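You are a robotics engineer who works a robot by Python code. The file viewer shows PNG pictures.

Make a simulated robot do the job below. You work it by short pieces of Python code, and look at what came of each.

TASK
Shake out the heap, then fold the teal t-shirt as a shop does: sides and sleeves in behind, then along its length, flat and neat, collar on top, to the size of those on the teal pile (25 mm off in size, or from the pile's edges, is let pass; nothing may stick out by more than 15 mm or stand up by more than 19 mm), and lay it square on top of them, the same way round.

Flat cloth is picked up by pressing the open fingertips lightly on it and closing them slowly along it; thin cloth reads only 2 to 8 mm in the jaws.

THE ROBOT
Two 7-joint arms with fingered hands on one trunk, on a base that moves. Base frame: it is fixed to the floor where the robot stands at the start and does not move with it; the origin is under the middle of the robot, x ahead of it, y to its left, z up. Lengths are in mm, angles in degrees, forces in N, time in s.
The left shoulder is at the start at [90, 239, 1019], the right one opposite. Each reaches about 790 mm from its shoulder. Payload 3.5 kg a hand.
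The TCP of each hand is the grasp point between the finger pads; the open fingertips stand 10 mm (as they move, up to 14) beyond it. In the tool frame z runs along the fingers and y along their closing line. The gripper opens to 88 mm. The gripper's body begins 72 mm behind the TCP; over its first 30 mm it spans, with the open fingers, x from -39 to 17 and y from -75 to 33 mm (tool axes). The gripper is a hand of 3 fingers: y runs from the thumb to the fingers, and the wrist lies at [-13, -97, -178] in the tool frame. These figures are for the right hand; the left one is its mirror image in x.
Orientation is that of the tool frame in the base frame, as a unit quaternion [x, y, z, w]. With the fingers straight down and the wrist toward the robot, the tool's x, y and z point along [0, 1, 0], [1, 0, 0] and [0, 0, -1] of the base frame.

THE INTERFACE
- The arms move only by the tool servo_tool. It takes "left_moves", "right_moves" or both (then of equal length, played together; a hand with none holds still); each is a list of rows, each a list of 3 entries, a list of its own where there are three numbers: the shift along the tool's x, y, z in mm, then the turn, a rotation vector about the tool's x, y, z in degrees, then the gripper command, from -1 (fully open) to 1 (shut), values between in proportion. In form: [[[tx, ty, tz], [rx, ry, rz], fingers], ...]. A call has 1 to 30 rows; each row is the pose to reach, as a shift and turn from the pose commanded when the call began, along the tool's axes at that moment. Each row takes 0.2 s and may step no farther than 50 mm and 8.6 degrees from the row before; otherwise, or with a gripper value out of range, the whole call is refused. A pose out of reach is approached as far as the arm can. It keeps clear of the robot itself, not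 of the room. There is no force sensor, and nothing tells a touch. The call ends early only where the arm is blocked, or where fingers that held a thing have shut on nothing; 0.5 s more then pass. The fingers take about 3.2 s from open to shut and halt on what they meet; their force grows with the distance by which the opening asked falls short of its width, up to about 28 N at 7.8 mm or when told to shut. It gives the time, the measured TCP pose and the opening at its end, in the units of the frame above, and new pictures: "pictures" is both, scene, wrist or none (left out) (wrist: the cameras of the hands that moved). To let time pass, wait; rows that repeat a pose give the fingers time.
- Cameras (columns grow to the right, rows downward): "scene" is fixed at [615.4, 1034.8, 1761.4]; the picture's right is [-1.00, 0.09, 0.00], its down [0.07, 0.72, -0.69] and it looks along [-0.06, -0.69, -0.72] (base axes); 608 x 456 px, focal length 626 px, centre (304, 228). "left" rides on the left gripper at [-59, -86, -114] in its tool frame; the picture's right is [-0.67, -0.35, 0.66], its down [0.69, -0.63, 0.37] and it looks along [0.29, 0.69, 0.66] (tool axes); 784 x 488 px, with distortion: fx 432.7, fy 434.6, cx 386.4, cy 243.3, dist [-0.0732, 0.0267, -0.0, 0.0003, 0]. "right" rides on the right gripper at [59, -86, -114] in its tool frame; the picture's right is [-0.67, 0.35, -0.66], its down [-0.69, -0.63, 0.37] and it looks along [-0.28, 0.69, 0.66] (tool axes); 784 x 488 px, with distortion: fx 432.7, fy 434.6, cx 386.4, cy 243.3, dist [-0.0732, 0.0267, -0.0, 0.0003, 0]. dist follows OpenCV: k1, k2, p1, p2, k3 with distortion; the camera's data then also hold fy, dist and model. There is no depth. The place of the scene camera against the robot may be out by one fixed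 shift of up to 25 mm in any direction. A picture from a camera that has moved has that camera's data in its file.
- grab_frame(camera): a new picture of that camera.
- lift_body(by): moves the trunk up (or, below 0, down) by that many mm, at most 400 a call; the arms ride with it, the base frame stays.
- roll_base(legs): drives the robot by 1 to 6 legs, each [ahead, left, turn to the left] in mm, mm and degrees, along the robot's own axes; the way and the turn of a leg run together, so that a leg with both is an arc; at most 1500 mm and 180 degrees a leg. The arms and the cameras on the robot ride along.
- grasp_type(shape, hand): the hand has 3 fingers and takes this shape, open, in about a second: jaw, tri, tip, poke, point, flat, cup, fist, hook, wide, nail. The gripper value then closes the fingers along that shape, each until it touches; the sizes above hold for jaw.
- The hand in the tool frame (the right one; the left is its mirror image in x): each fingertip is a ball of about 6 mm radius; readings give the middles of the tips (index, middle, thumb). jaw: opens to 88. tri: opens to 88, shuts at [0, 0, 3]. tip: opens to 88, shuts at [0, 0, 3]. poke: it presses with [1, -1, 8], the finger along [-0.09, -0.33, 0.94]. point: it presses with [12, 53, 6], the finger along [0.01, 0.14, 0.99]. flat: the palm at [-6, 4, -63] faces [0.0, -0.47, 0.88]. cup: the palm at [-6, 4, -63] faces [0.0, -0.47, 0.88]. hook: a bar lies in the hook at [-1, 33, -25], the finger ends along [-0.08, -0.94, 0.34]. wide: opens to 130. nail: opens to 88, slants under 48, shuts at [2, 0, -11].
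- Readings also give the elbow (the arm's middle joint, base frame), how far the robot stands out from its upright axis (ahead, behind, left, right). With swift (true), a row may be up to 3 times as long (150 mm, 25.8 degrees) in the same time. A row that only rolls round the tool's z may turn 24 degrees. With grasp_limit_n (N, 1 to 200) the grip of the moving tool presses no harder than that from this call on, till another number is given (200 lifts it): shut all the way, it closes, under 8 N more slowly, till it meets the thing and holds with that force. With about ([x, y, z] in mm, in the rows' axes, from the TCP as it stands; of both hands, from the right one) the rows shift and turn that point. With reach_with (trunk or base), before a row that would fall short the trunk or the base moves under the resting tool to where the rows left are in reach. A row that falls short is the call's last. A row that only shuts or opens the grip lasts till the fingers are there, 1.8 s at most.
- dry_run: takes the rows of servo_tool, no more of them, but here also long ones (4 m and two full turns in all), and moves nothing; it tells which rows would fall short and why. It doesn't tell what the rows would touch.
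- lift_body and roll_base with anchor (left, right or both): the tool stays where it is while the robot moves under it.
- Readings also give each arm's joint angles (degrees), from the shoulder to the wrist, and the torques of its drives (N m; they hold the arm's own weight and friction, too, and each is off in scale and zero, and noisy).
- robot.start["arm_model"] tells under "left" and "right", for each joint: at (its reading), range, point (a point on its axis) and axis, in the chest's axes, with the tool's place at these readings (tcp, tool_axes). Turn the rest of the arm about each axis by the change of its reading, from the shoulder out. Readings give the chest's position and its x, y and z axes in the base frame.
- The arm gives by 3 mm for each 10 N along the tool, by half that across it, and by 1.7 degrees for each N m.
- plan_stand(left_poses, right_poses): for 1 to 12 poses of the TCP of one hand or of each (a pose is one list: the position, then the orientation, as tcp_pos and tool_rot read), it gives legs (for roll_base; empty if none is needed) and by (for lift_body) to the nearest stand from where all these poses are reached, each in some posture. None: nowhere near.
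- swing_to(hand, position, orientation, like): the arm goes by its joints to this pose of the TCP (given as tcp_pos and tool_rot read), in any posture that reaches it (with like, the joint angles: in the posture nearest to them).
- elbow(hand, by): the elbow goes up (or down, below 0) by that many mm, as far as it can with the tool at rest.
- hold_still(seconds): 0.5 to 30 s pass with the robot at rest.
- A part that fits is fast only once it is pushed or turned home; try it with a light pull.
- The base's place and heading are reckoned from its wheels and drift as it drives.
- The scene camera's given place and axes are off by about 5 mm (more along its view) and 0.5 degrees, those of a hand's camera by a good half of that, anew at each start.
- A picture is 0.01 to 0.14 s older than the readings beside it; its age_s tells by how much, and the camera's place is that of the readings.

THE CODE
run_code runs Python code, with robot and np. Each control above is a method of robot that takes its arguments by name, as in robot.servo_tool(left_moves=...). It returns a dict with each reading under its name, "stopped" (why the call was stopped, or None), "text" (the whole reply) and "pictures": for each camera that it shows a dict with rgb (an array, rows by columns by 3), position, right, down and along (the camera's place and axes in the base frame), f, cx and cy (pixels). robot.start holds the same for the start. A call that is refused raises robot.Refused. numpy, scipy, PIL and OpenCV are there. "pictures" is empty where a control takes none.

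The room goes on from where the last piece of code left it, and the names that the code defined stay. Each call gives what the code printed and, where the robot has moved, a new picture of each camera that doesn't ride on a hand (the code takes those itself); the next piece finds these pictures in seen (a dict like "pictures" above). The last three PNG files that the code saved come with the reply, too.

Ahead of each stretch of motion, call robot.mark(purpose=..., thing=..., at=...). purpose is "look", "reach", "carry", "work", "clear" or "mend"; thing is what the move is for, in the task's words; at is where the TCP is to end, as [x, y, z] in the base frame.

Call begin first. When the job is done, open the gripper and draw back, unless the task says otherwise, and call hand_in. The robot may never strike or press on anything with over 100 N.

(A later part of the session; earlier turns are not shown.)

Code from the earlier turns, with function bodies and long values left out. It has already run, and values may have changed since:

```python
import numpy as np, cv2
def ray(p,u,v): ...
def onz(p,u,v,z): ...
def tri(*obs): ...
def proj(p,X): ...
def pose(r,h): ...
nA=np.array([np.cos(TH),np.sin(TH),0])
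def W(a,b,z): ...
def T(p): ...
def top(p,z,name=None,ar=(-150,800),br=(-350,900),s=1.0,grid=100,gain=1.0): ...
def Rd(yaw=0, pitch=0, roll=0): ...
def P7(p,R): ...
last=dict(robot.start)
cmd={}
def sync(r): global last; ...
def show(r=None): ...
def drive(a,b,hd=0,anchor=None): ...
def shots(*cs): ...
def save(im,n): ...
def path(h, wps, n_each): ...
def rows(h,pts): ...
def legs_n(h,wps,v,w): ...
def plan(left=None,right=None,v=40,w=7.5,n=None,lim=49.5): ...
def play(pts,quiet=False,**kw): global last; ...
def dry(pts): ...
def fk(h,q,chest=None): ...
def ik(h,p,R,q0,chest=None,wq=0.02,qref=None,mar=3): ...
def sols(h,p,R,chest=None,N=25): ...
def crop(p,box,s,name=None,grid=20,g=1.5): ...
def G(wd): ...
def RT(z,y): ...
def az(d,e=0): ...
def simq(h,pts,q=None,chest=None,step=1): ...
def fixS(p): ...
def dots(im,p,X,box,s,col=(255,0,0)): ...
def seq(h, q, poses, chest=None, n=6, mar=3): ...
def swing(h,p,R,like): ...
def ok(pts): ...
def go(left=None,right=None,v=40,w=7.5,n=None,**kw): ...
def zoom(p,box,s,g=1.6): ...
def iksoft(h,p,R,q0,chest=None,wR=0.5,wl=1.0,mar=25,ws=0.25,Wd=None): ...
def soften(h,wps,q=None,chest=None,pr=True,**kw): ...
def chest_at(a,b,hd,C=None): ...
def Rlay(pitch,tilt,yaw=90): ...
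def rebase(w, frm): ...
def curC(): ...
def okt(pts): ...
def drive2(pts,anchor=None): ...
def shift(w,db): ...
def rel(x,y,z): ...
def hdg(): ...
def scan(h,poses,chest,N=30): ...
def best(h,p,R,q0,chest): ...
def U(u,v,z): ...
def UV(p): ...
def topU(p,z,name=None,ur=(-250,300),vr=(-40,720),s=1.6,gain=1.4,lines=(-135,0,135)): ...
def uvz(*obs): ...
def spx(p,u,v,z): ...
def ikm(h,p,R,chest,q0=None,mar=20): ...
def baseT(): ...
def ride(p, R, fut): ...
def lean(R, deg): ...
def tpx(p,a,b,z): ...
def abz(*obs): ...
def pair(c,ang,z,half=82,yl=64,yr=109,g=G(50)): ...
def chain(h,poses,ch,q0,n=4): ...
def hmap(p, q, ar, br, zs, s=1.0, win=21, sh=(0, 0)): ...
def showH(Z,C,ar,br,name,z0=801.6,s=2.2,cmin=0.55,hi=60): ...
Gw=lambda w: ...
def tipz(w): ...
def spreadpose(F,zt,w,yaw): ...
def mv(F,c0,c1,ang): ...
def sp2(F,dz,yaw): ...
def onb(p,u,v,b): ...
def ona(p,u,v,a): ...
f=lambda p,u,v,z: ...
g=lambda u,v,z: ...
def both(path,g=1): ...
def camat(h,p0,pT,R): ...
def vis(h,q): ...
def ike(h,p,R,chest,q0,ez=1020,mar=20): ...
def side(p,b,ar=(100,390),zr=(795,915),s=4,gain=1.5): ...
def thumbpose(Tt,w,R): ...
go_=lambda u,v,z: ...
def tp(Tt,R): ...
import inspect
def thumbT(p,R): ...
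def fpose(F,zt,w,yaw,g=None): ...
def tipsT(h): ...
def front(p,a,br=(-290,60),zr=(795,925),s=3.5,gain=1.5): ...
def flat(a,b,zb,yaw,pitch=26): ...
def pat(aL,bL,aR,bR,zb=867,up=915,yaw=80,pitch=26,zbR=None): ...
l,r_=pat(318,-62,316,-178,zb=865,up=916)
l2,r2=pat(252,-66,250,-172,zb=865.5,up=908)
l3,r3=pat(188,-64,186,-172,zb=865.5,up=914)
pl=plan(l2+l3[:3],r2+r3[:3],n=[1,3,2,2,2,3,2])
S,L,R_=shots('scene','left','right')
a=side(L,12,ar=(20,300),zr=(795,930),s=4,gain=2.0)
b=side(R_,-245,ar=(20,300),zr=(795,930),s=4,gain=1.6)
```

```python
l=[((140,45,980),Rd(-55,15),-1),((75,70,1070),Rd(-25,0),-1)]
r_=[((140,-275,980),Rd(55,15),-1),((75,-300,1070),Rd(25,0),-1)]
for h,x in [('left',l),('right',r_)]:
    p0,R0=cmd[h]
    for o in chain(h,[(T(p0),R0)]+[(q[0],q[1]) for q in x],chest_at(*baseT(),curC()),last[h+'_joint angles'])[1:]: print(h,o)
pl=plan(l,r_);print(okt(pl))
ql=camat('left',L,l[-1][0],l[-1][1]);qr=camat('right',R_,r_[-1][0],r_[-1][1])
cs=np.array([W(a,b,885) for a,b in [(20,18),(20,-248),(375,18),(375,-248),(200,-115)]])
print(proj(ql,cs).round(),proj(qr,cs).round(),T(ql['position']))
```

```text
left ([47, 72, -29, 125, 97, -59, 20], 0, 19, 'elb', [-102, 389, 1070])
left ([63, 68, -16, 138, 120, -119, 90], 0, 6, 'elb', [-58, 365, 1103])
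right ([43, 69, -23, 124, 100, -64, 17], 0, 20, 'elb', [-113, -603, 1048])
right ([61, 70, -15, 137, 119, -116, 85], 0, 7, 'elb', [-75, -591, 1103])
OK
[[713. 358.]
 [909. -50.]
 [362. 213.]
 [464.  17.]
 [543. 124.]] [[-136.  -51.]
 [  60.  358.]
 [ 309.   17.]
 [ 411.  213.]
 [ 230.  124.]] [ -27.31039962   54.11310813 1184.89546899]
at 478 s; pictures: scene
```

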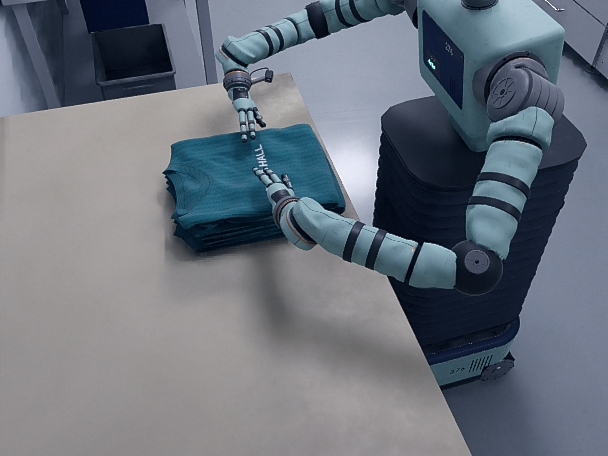

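```python
PT2=np.array([W(a,b,885) for a in np.linspace(20,375,8) for b in np.linspace(-248,18,7)])
def visF(q):
    uv=proj(q,PT2);d=PT2-q['position'];x,y=uv.T
    okk=(d@q['along']>0.6*np.linalg.norm(d,axis=1))&(x>5)&(x<779)&(y>5)&(y<483)
    hand=(y>90)&(x<385-(y-100)*0.52)&(y>260-x*0.48)
    return okk&~hand
ch=chest_at(*baseT(),curC());res=[]
for a in [40,80,120]:
  for b in [60,110,160]:
    for z in [1020,1070,1110]:
      for yw in [-25,-40,-55,-70]:
        for pt in [-10,0,10]:
            v=visF(camat('left',L,(a,b,z),Rd(yw,pt))).mean()
            if v>0.93:
                q,e,m,pts=ikm('left',(a,b,z),Rd(yw,pt),ch,[55,68,-20,128,110,-90,50])
                if e<2 and m>8: res.append((round(v,2),a,b,z,yw,pt,round(m),q.round().tolist(),T(camat('left',L,(a,b,z),Rd(yw,pt))['position']).round().tolist()))
res.sort(key=lambda x:(-x[0],x[3],x[2]))
for x in res[:25]: print(x)
```

```text
(np.float64(1.0), 80, 60, 1020, -55, 10, 9, [39.0, 63.0, -6.0, 135.0, 110.0, -91.0, 36.0], [-27.0, 113.0, 1118.0])
(np.float64(1.0), 120, 60, 1020, -70, 10, 24, [47.0, 62.0, -13.0, 120.0, 122.0, -89.0, 12.0], [30.0, 139.0, 1118.0])
(np.float64(1.0), 40, 60, 1070, -70, 10, 10, [45.0, 67.0, -0.0, 134.0, 132.0, -94.0, 27.0], [-50.0, 139.0, 1168.0])
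(np.float64(1.0), 80, 60, 1070, -55, 10, 11, [49.0, 68.0, -6.0, 133.0, 118.0, -92.0, 40.0], [-27.0, 113.0, 1168.0])
(np.float64(1.0), 80, 60, 1070, -70, 10, 18, [49.0, 65.0, -6.0, 126.0, 130.0, -95.0, 23.0], [-10.0, 139.0, 1168.0])
(np.float64(1.0), 120, 60, 1070, -70, 10, 27, [55.0, 66.0, -15.0, 117.0, 129.0, -90.0, 15.0], [30.0, 139.0, 1168.0])
(np.float64(1.0), 40, 110, 1070, -70, 10, 14, [34.0, 69.0, 11.0, 130.0, 140.0, -99.0, 19.0], [-50.0, 189.0, 1168.0])
(np.float64(1.0), 80, 110, 1070, -55, 10, 14, [37.0, 72.0, 6.0, 130.0, 125.0, -92.0, 30.0], [-27.0, 163.0, 1168.0])
(np.float64(1.0), 80, 110, 1070, -70, 10, 21, [41.0, 70.0, 2.0, 123.0, 137.0, -96.0, 14.0], [-10.0, 189.0, 1168.0])
(np.float64(1.0), 120, 110, 1070, -70, 10, 29, [47.0, 65.0, -3.0, 114.0, 135.0, -101.0, 13.0], [30.0, 189.0, 1168.0])
(np.float64(1.0), 40, 160, 1070, -55, 10, 12, [20.0, 71.0, 27.0, 132.0, 135.0, -99.0, 26.0], [-67.0, 213.0, 1168.0])
(np.float64(1.0), 40, 160, 1070, -70, 10, 17, [24.0, 71.0, 21.0, 125.0, 147.0, -104.0, 12.0], [-50.0, 239.0, 1168.0])
(np.float64(1.0), 80, 160, 1070, -70, 10, 20, [34.0, 67.0, 13.0, 118.0, 144.0, -109.0, 13.0], [-10.0, 239.0, 1168.0])
(np.float64(1.0), 120, 160, 1070, -70, 10, 23, [41.0, 66.0, 5.0, 110.0, 141.0, -108.0, 8.0], [30.0, 239.0, 1168.0])
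(np.float64(1.0), 40, 60, 1110, -70, 10, 13, [53.0, 70.0, -1.0, 131.0, 138.0, -96.0, 30.0], [-50.0, 139.0, 1208.0])
(np.float64(1.0), 80, 60, 1110, -40, 0, 14, [71.0, 73.0, -21.0, 130.0, 126.0, -105.0, 67.0], [-23.0, 71.0, 1225.0])
(np.float64(1.0), 80, 60, 1110, -55, 0, 18, [69.0, 73.0, -19.0, 126.0, 132.0, -101.0, 47.0], [-17.0, 97.0, 1225.0])
(np.float64(1.0), 80, 60, 1110, -55, 10, 14, [57.0, 71.0, -7.0, 130.0, 125.0, -94.0, 42.0], [-27.0, 113.0, 1208.0])
(np.float64(1.0), 80, 60, 1110, -70, 0, 24, [68.0, 69.0, -18.0, 120.0, 140.0, -104.0, 31.0], [-4.0, 121.0, 1225.0])
(np.float64(1.0), 80, 60, 1110, -70, 10, 21, [57.0, 67.0, -7.0, 123.0, 136.0, -98.0, 26.0], [-10.0, 139.0, 1208.0])
(np.float64(1.0), 120, 60, 1110, -55, 0, 27, [71.0, 69.0, -23.0, 117.0, 129.0, -103.0, 42.0], [23.0, 97.0, 1225.0])
(np.float64(1.0), 120, 60, 1110, -70, 0, 26, [71.0, 65.0, -21.0, 112.0, 138.0, -107.0, 28.0], [36.0, 121.0, 1225.0])
(np.float64(1.0), 40, 110, 1110, -55, 10, 11, [36.0, 80.0, 14.0, 133.0, 135.0, -91.0, 34.0], [-67.0, 163.0, 1208.0])
(np.float64(1.0), 40, 110, 1110, -70, 10, 17, [41.0, 74.0, 10.0, 127.0, 145.0, -100.0, 22.0], [-50.0, 189.0, 1208.0])
(np.float64(1.0), 80, 110, 1110, -55, 10, 18, [45.0, 75.0, 4.0, 126.0, 131.0, -95.0, 33.0], [-27.0, 163.0, 1208.0])
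at 478 s; pictures: none, as the robot has not moved
```

```python
l=[((150,25,965),Rd(-68,16),-1),((105,40,1090),Rd(-50,0),-1)]
r_=[((150,-258,965),Rd(68,16),-1),((105,-270,1090),Rd(50,0),-1)]
print(visF(camat('left',L,l[-1][0],l[-1][1])).mean())
pl=plan(l,r_);print(okt(pl))
robot.mark(purpose='clear',thing='teal t-shirt',at=W(*l[-1][0]).tolist())
play(pl)
S,L,R_=shots('scene','left','right')
save(np.hstack([np.clip(L['rgb']*1.3,0,255),np.clip(R_['rgb']*1.3,0,255)]).astype(np.uint8),'lr.png')
AR=(-10,400);BR=(-290,60)
save(np.hstack([top(L,882,None,AR,BR,2,50,1.5),top(R_,882,None,AR,BR,2,50,1.5)]),'t.png')
best=[]
for sa in np.arange(-4,4.1,1):
    Z,C=hmap(L,R_,(60,340),(-220,-10),np.arange(866,900,2.0),sh=(sa,0));best.append((round(float(C.mean()),3),sa))
print(best);sa=max(best)[1]
Z,C=hmap(L,R_,AR,BR,np.arange(845,920,1.0),sh=(sa,0))
showH(Z,C,AR,BR,'h.png',z0=859,hi=50,cmin=0.5)
```

```text
1.0
OK
stopped None t 480.8 base [118.0, -87.3, 9.7] trunk [-205.0, 249.0] chest [139.1, -82.7, 1127.6]
left T [ 102.8   39.6 1090.8] dcmd [-2.1 -0.8  0.8] dR 0.2 w 80.7 elbowT [ -72.  372. 1195.] q [86.0, 80.0, -47.0, 126.0, 122.0, -81.0, 44.0]
right T [ 103.3 -269.9 1090.2] dcmd [-1.7 -0.2  0.2] dR 0.3 w 0.0 elbowT [ -84. -593. 1181.] q [80.0, 80.0, -40.0, 125.0, 123.0, -83.0, 42.0]
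[(0.504, np.float64(-4.0)), (0.504, np.float64(-3.0)), (0.519, np.float64(-2.0)), (0.565, np.float64(-1.0)), (0.642, np.float64(0.0)), (0.699, np.float64(1.0)), (0.674, np.float64(2.0)), (0.59, np.float64(3.0)), (0.527, np.float64(4.0))]
at 481 s; pictures: scene, lr.png, t.png, h.png
```

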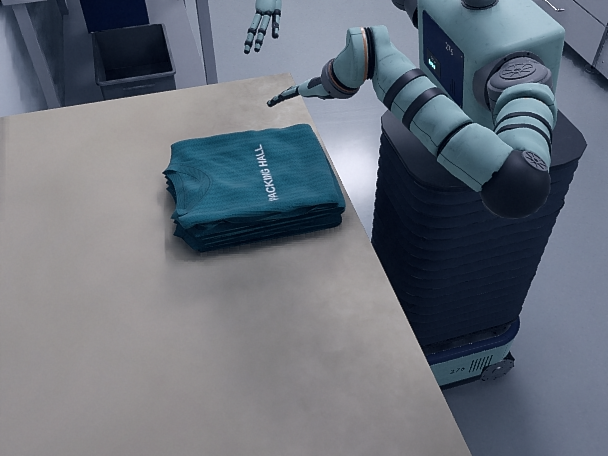

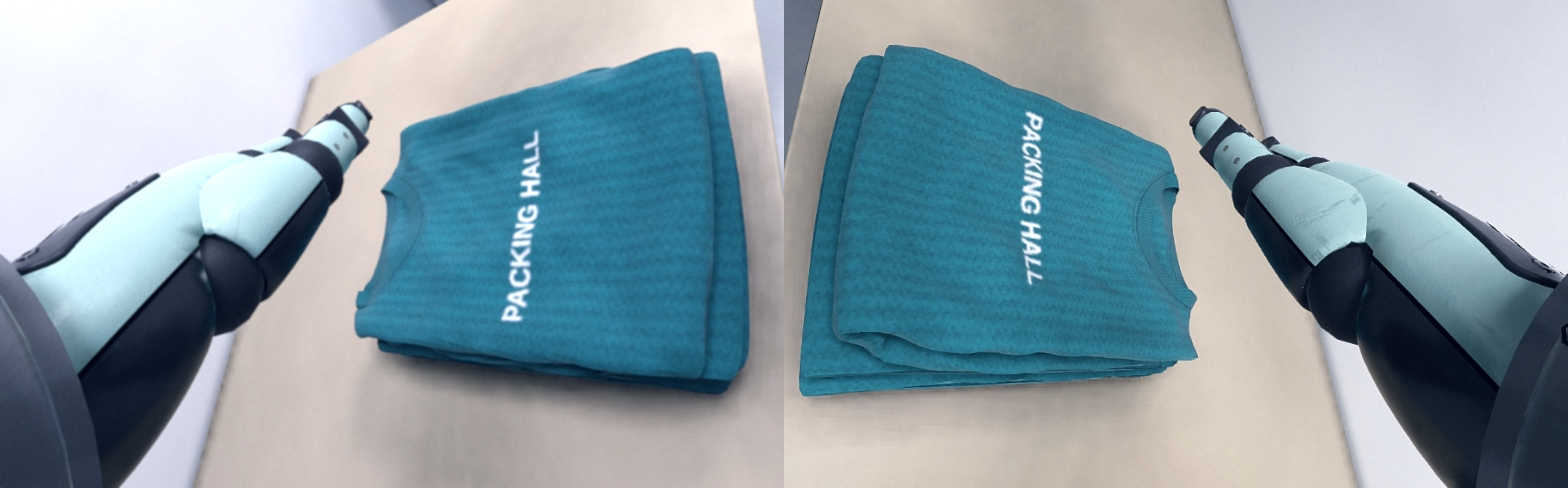

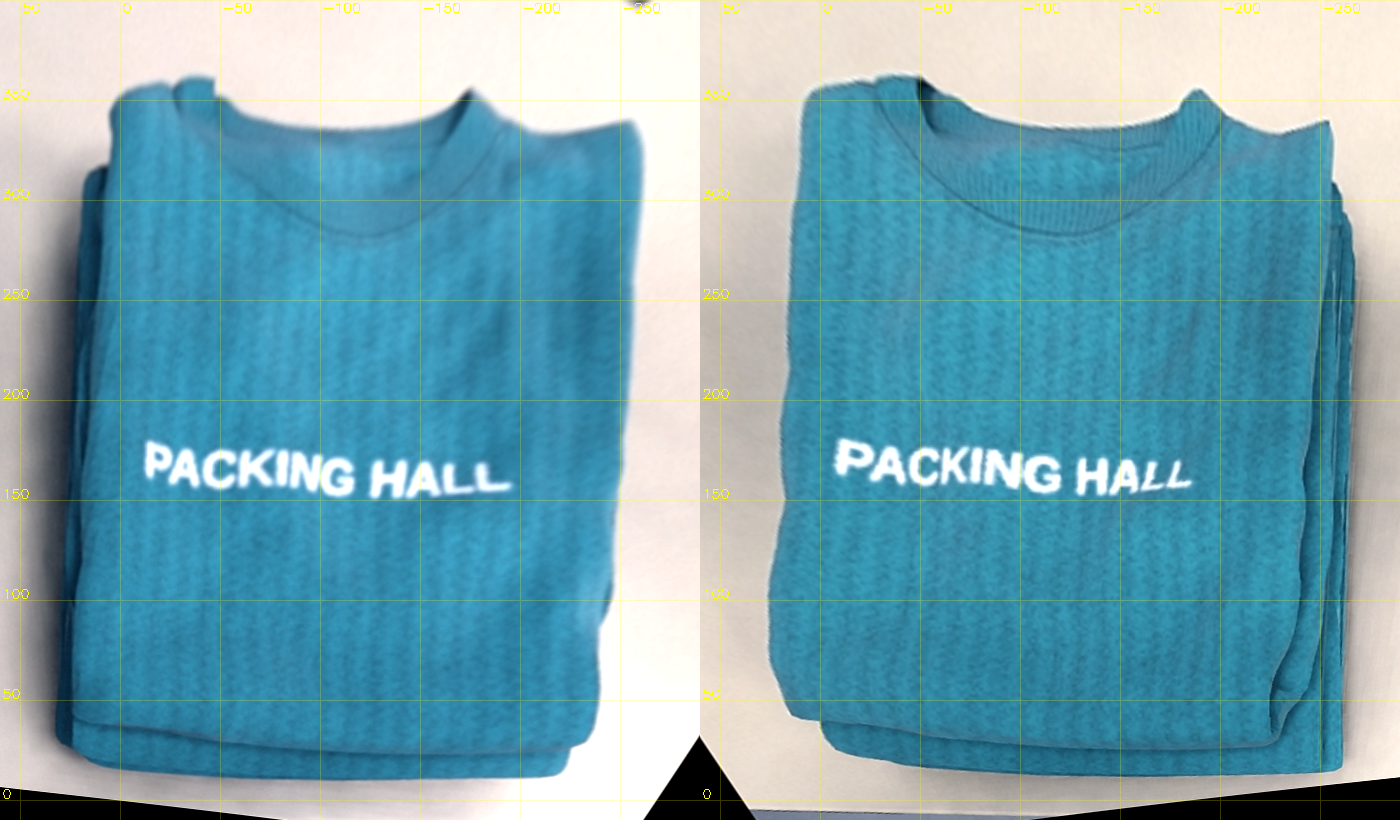

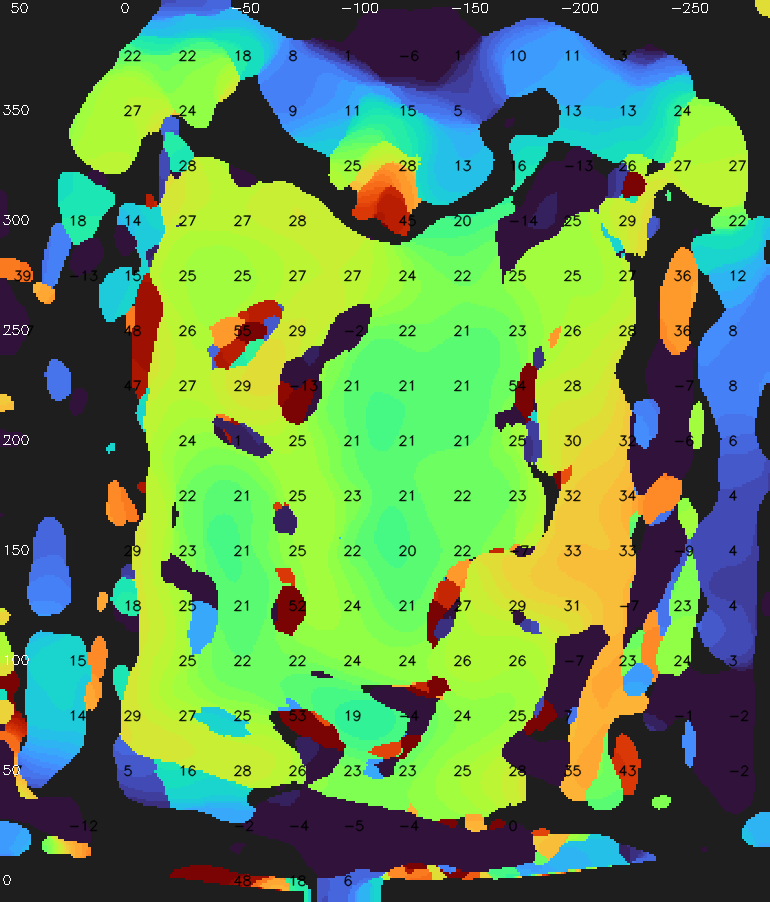

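```python
def costvol(p,q,ar,br,zs,s=1.0,win=12,sh=(0,0)):
    def prep(im):
        g=im[...,1:].astype(np.float32).mean(2);teal=(im[...,0].astype(int)<0.8*im[...,2].astype(int))|(im.min(2)>200)
        g=np.log(g+5);h=cv2.GaussianBlur(g,(0,0),0.9*s)-cv2.GaussianBlur(g,(0,0),3*s);return np.clip(h,-.025,.025),teal
    sc=[]
    for z in zs:
        A,ma=prep(top(p,z,None,ar,br,s,0));B,mb=prep(top(q,z,None,(ar[0]+sh[0],ar[1]+sh[0]),(br[0]+sh[1],br[1]+sh[1]),s,0))
        f=lambda x:cv2.GaussianBlur(x,(0,0),win*s/3)
        n=f(A*B)/np.sqrt(f(A*A)*f(B*B)+1e-12);sc.append(n)
    return 1-np.array(sc).transpose(1,2,0)
def sgm(Cv,P1=0.25,P2=6):
    tot=np.zeros_like(Cv)
    for ax in(0,1):
        for d in(1,-1):
            c=np.moveaxis(Cv,ax,0)[::d];out=np.zeros_like(c);prev=c[0].copy();out[0]=prev
            for i in range(1,len(c)):
                m=prev.min(1,keepdims=True);up=np.pad(prev[:,1:],((0,0),(0,1)),constant_values=1e3);dn=np.pad(prev[:,:-1],((0,0),(1,0)),constant_values=1e3)
                prev=c[i]+np.minimum(np.minimum(prev,np.minimum(up,dn)+P1),m+P2)-m;out[i]=prev
            tot+=np.moveaxis(out[::d],0,ax)
    return tot
zs=np.arange(850,912,1.0)
Cv=costvol(L,R_,AR,BR,zs,sh=(1.3,0));tot=sgm(Cv,0.4,12);k=tot.argmin(2);Z=zs[k];C=1-np.take_along_axis(Cv,k[...,None],2)[...,0]
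showH(Z,cv2.GaussianBlur(C.astype(np.float32),(0,0),3),AR,BR,'h.png',z0=859,hi=50,cmin=0.3)
Lm,Rm_,Sm=L,R_,S
crop(R_,(0,270,260,420),5,'c1.png',g=1.4);crop(L,(340,150,460,380),5,'c2.png',g=1.6)
```

```text
at 481 s; pictures: h.png, c1.png, c2.png
```

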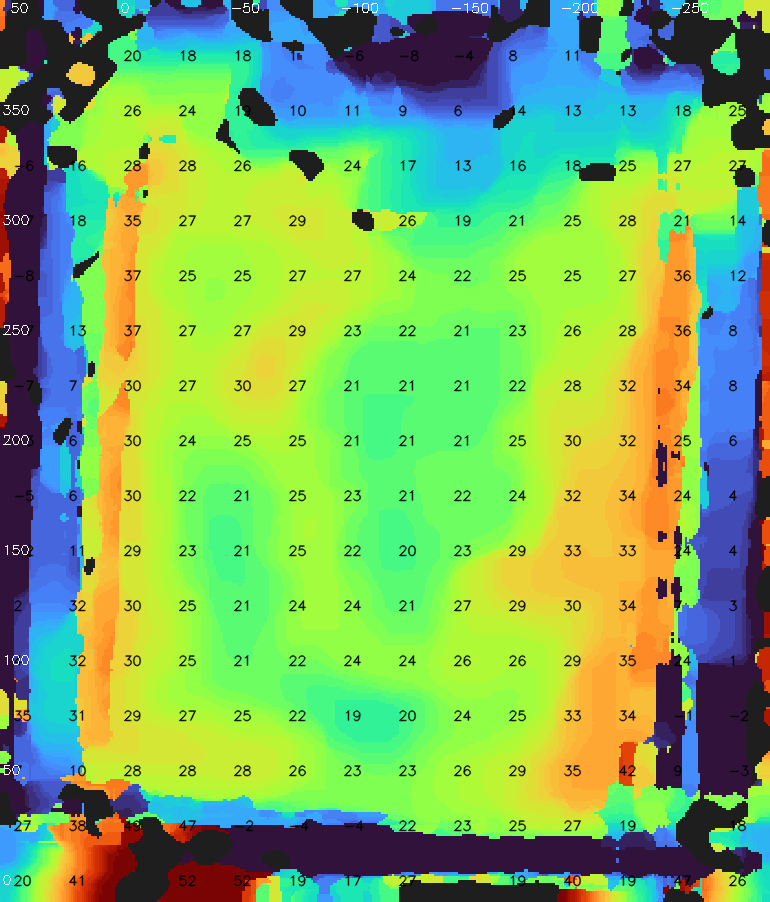

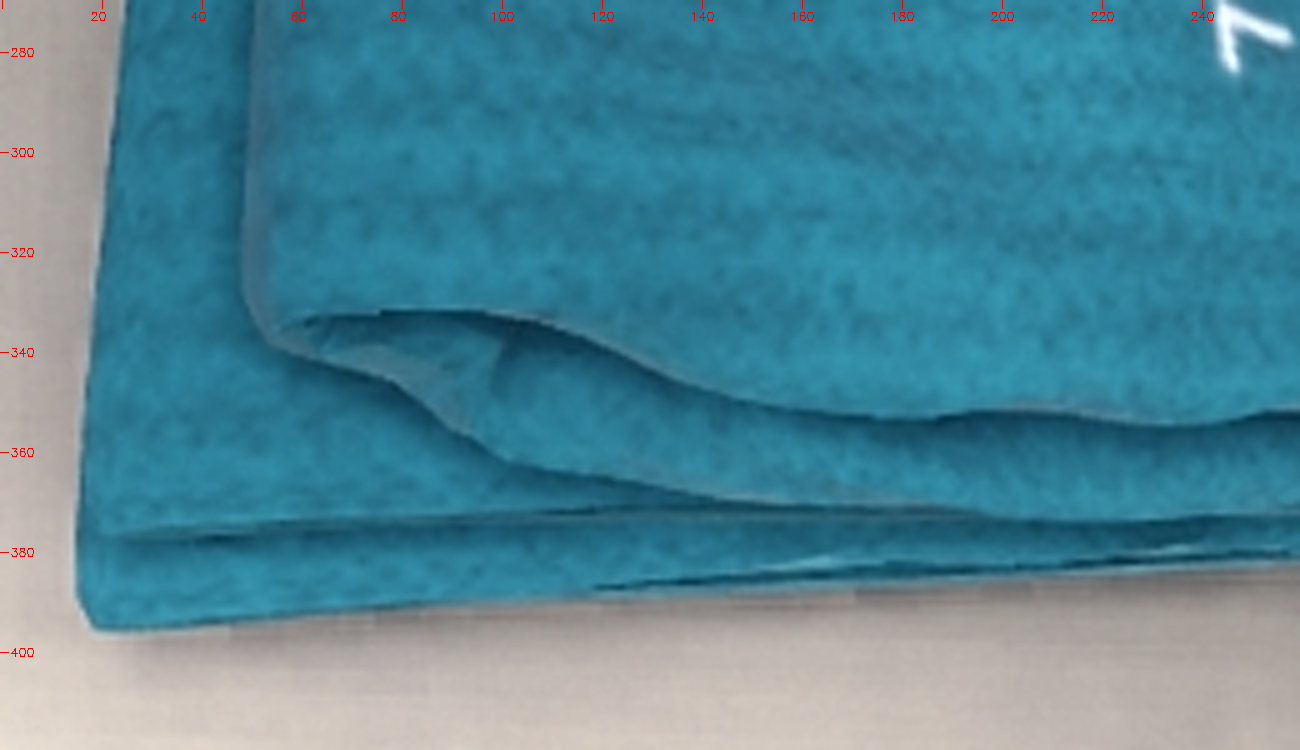

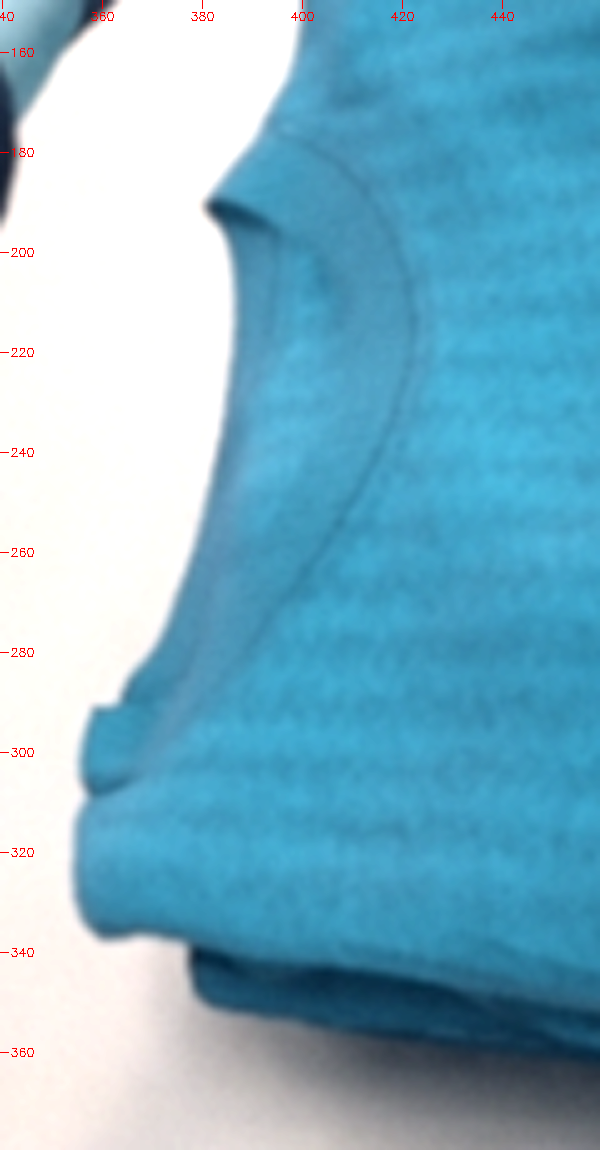

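```python
home=(tuple(T(cmd['right'][0])),cmd['right'][1],-1)
r_=[flat(165,-165,990,70,20),flat(157,-152,908,80,27.5),flat(157,-152,863.5,80,27.5),(None,None,-1)]
r2=[flat(157,-152,908,80,27.5),flat(80,-156,908,80,27.5),flat(79,-156,863,80,27.5),(None,None,-1)]
r3=[flat(80,-158,912,80,27.5),((95,-258,985),Rd(66,15),-1),home]
print(okt(plan(None,r_+r2+r3)))
robot.mark(purpose='work',thing='teal t-shirt',at=W(*r_[2][0]).tolist())
go(None,r_,n=[5,3,4,3]);print(tipsT('right'))
robot.mark(purpose='work',thing='teal t-shirt',at=W(*r2[2][0]).tolist())
go(None,r2,n=[2,3,4,3]);print(tipsT('right'))
robot.mark(purpose='clear',thing='teal t-shirt',at=W(*home[0]).tolist())
go(None,r3,n=[2,4,4])
S,L,R_=shots('scene','left','right')
save(np.hstack([top(L,882,None,AR,BR,2,50,1.5),top(R_,882,None,AR,BR,2,50,1.5)]),'t.png')
best=[]
for sa in np.arange(-1,3.6,.5):
    Z_,C_=hmap(L,R_,(60,340),(-220,-10),np.arange(866,900,2.0),sh=(sa,0));best.append((round(float(C_.mean()),3),sa))
sa=max(best)[1];print(sa)
Zold=Z
Cv=costvol(L,R_,AR,BR,zs,sh=(sa,0));tot=sgm(Cv,0.4,12);k=tot.argmin(2);Z=zs[k];C=1-np.take_along_axis(Cv,k[...,None],2)[...,0]
showH(Z,cv2.GaussianBlur(C.astype(np.float32),(0,0),3),AR,BR,'h.png',z0=859,hi=50,cmin=0.3)
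```

```text
OK
stopped None t 484.2 base [118.0, -87.3, 9.7] trunk [-205.0, 249.0] chest [138.0, -82.6, 1127.0]
left T [ 102.3   39.7 1090.8] dcmd [-2.6 -0.7  0.8] dR 0.2 w 80.7 elbowT [ -72.  372. 1195.] q [86.0, 80.0, -47.0, 126.0, 122.0, -81.0, 44.0]
right T [ 143.6 -216.7  816.5] dcmd [-2.   0.2  2.9] dR 0.4 w 0.0 elbowT [-119. -537.  933.] q [33.0, 46.0, -31.0, 98.0, 121.0, -59.0, -46.0]
[[145.0, -153.4, 873.1], [164.9, -148.8, 872.6], [114.2, -187.0, 874.3]]
stopped None t 487.3 base [118.0, -87.3, 9.7] trunk [-205.0, 249.0] chest [138.1, -83.0, 1127.0]
left T [ 102.4   39.3 1090.9] dcmd [-2.5 -1.1  0.9] dR 0.2 w 80.7 elbowT [ -72.  372. 1195.] q [86.0, 80.0, -47.0, 126.0, 122.0, -81.0, 44.0]
right T [  65.  -220.8  816.2] dcmd [-2.6 -0.1  3.1] dR 0.4 w 0.0 elbowT [-176. -569.  936.] q [21.0, 53.0, -30.0, 115.0, 114.0, -53.0, -44.0]
[[66.2, -157.6, 872.8], [87.0, -152.3, 872.9], [35.5, -191.3, 874.0]]
stopped None t 490.8 base [118.0, -87.3, 9.7] trunk [-205.0, 249.0] chest [139.4, -82.5, 1126.9]
left T [ 102.9   39.6 1090.8] dcmd [-2.  -0.7  0.8] dR 0.2 w 80.7 elbowT [ -72.  372. 1195.] q [86.0, 80.0, -46.0, 126.0, 122.0, -81.0, 44.0]
right T [ 104.5 -269.9 1089.1] dcmd [-0.5 -0.  -0.9] dR 0.2 w 80.7 elbowT [ -82. -592. 1178.] q [80.0, 80.0, -39.0, 125.0, 123.0, -84.0, 42.0]
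1.5
at 491 s; pictures: scene, t.png, h.png
```

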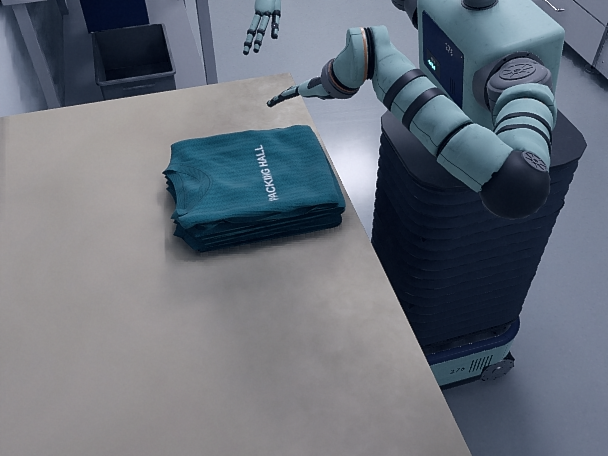

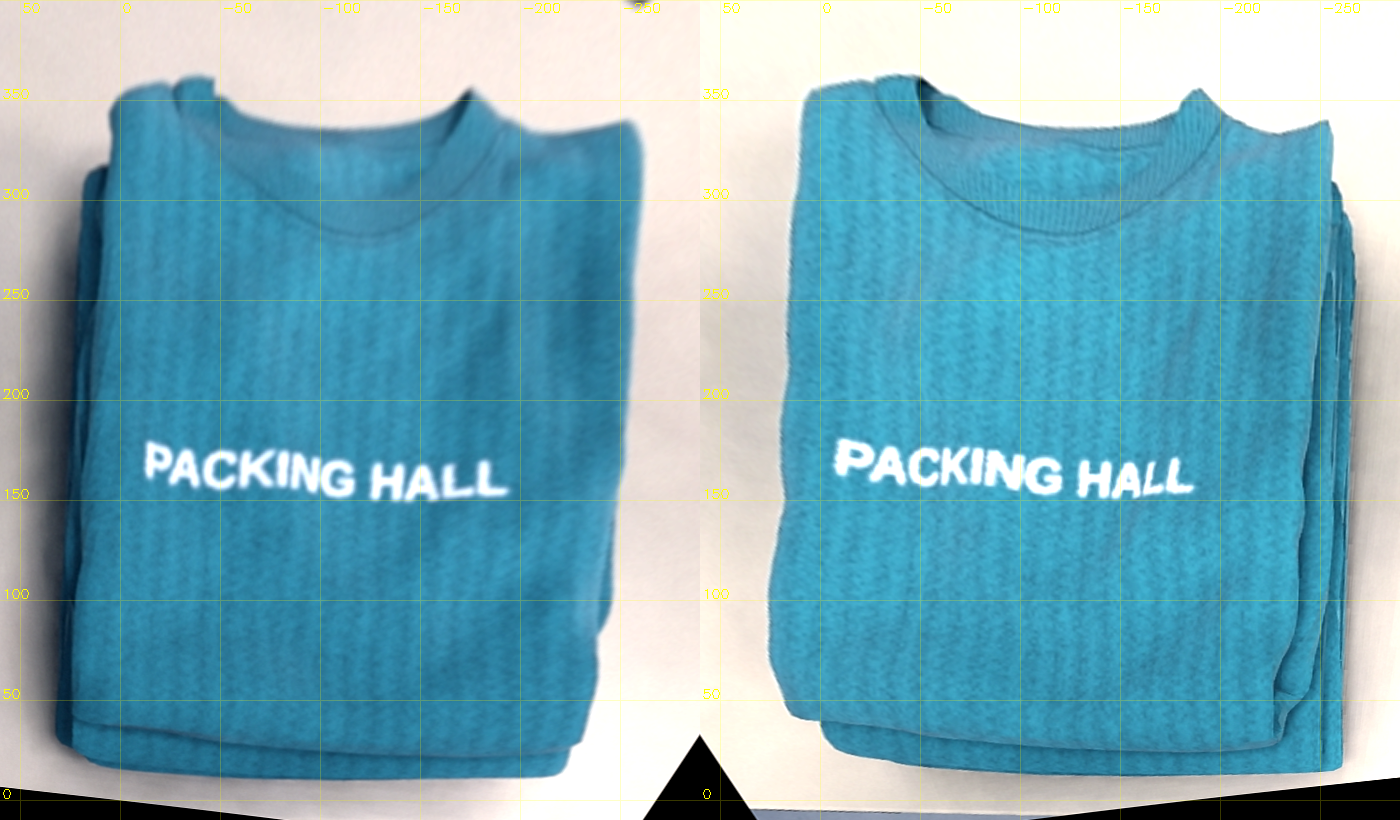

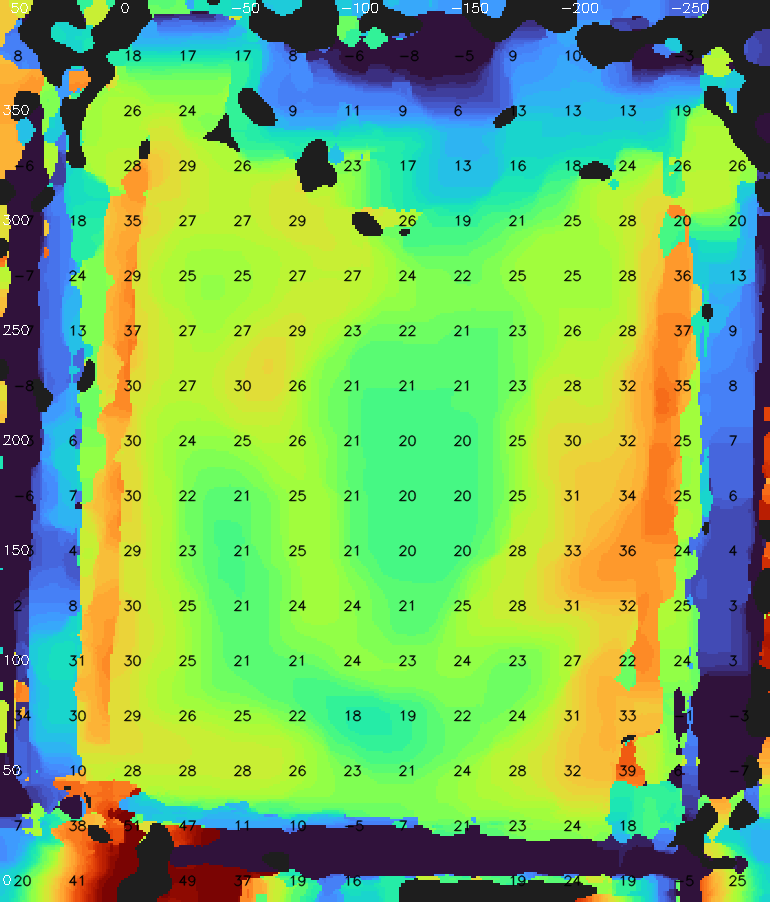

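```python
robot.mark(purpose='clear',thing='teal t-shirt',at=(cmd['right'][0]-nA*200).tolist())
for h in ['left','right']:
    r=robot.grasp_type(shape='jaw',hand=h)
sync(r)
drive2([(-524,-107,-0.4)])
S,L,R_=shots('scene','left','right')
crop(S,(140,90,380,280),4,'s.png',g=1.3)
save(np.hstack([robot.start['pictures']['scene']['rgb'],S['rgb']]),'cmp.png')
save(np.hstack([np.clip(L['rgb']*1.3,0,255),np.clip(R_['rgb']*1.3,0,255)]).astype(np.uint8),'lr.png')
```

```text
stopped None t 494.8 base [-87.2, -122.4, 9.5] trunk [-205.0, 250.0] chest [-64.9, -119.9, 1126.9]
left T [-104.    38.1 1090.9] dcmd [0. 0. 0.] dR 0.0 w 87.3 elbowT [-279.  371. 1195.] q [86.0, 80.0, -47.0, 126.0, 122.0, -81.0, 44.0]
right T [-103.  -271.6 1089.4] dcmd [0. 0. 0.] dR 0.0 w 84.9 elbowT [-290. -593. 1178.] q [80.0, 80.0, -39.0, 125.0, 123.0, -84.0, 42.0]
base T [-532.3 -105.2    0. ]
at 495 s; pictures: scene, s.png, cmp.png, lr.png
```

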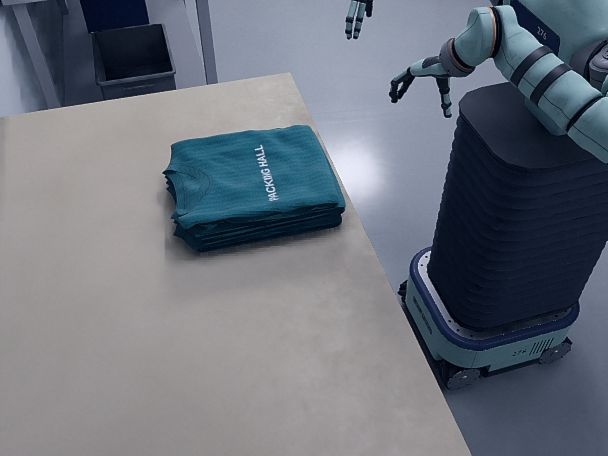

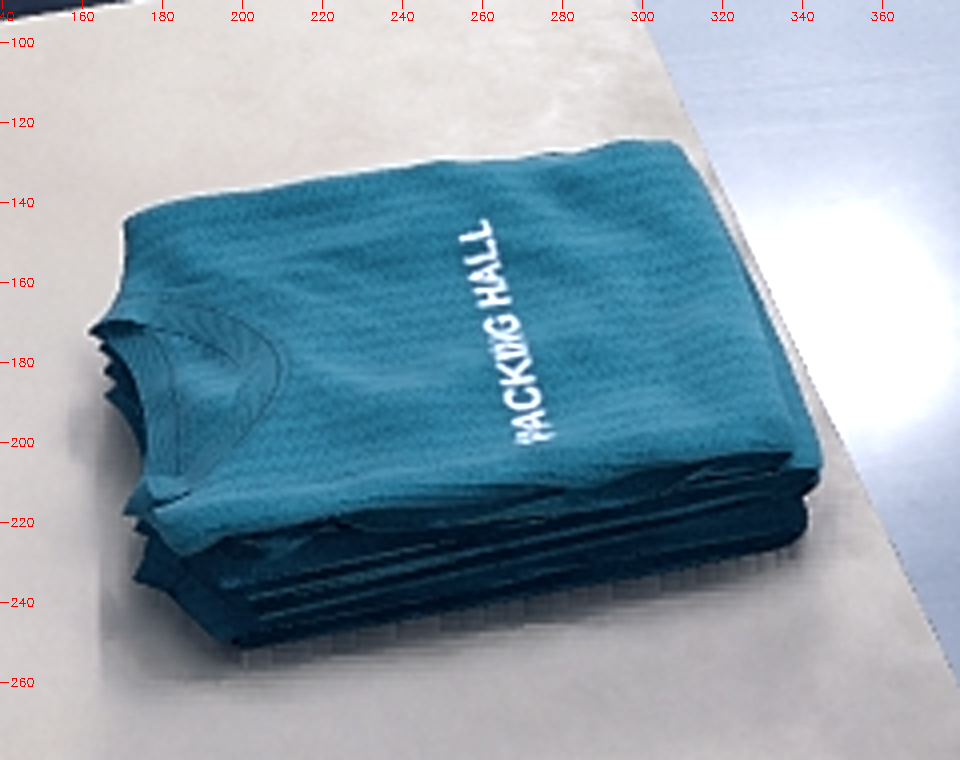

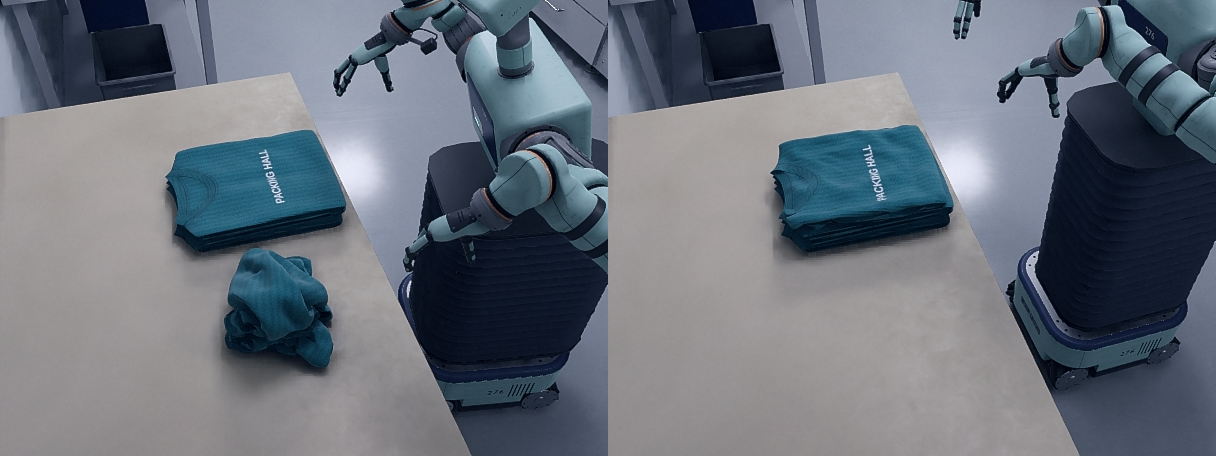

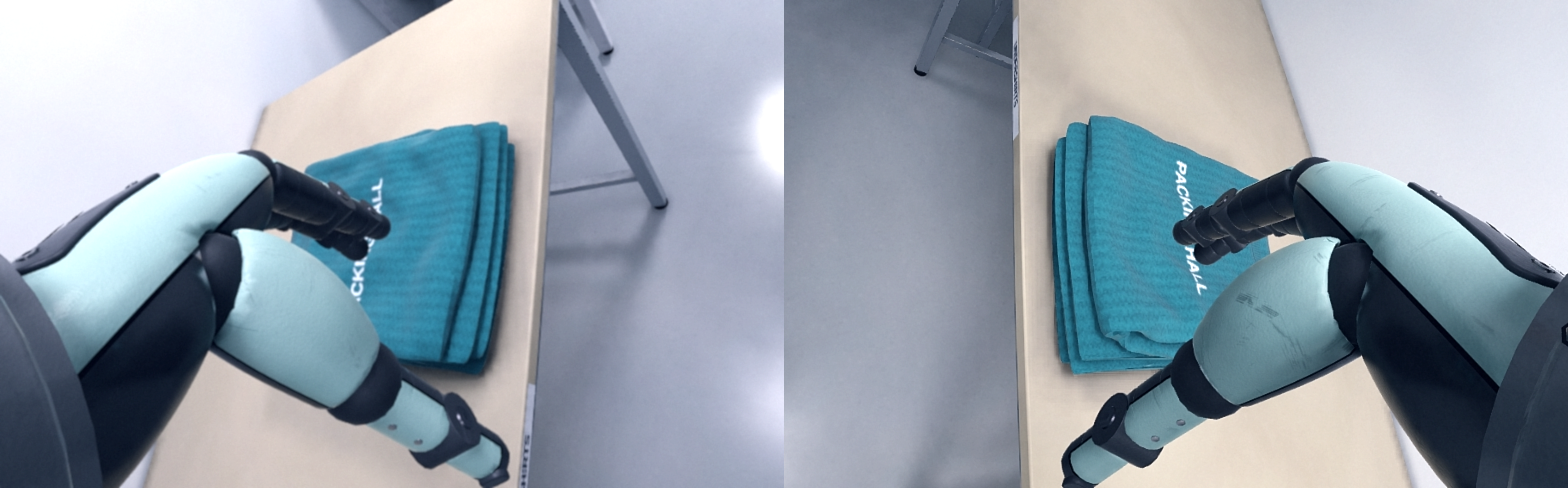

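Request:
hand_in()

```text
Handed in.
```

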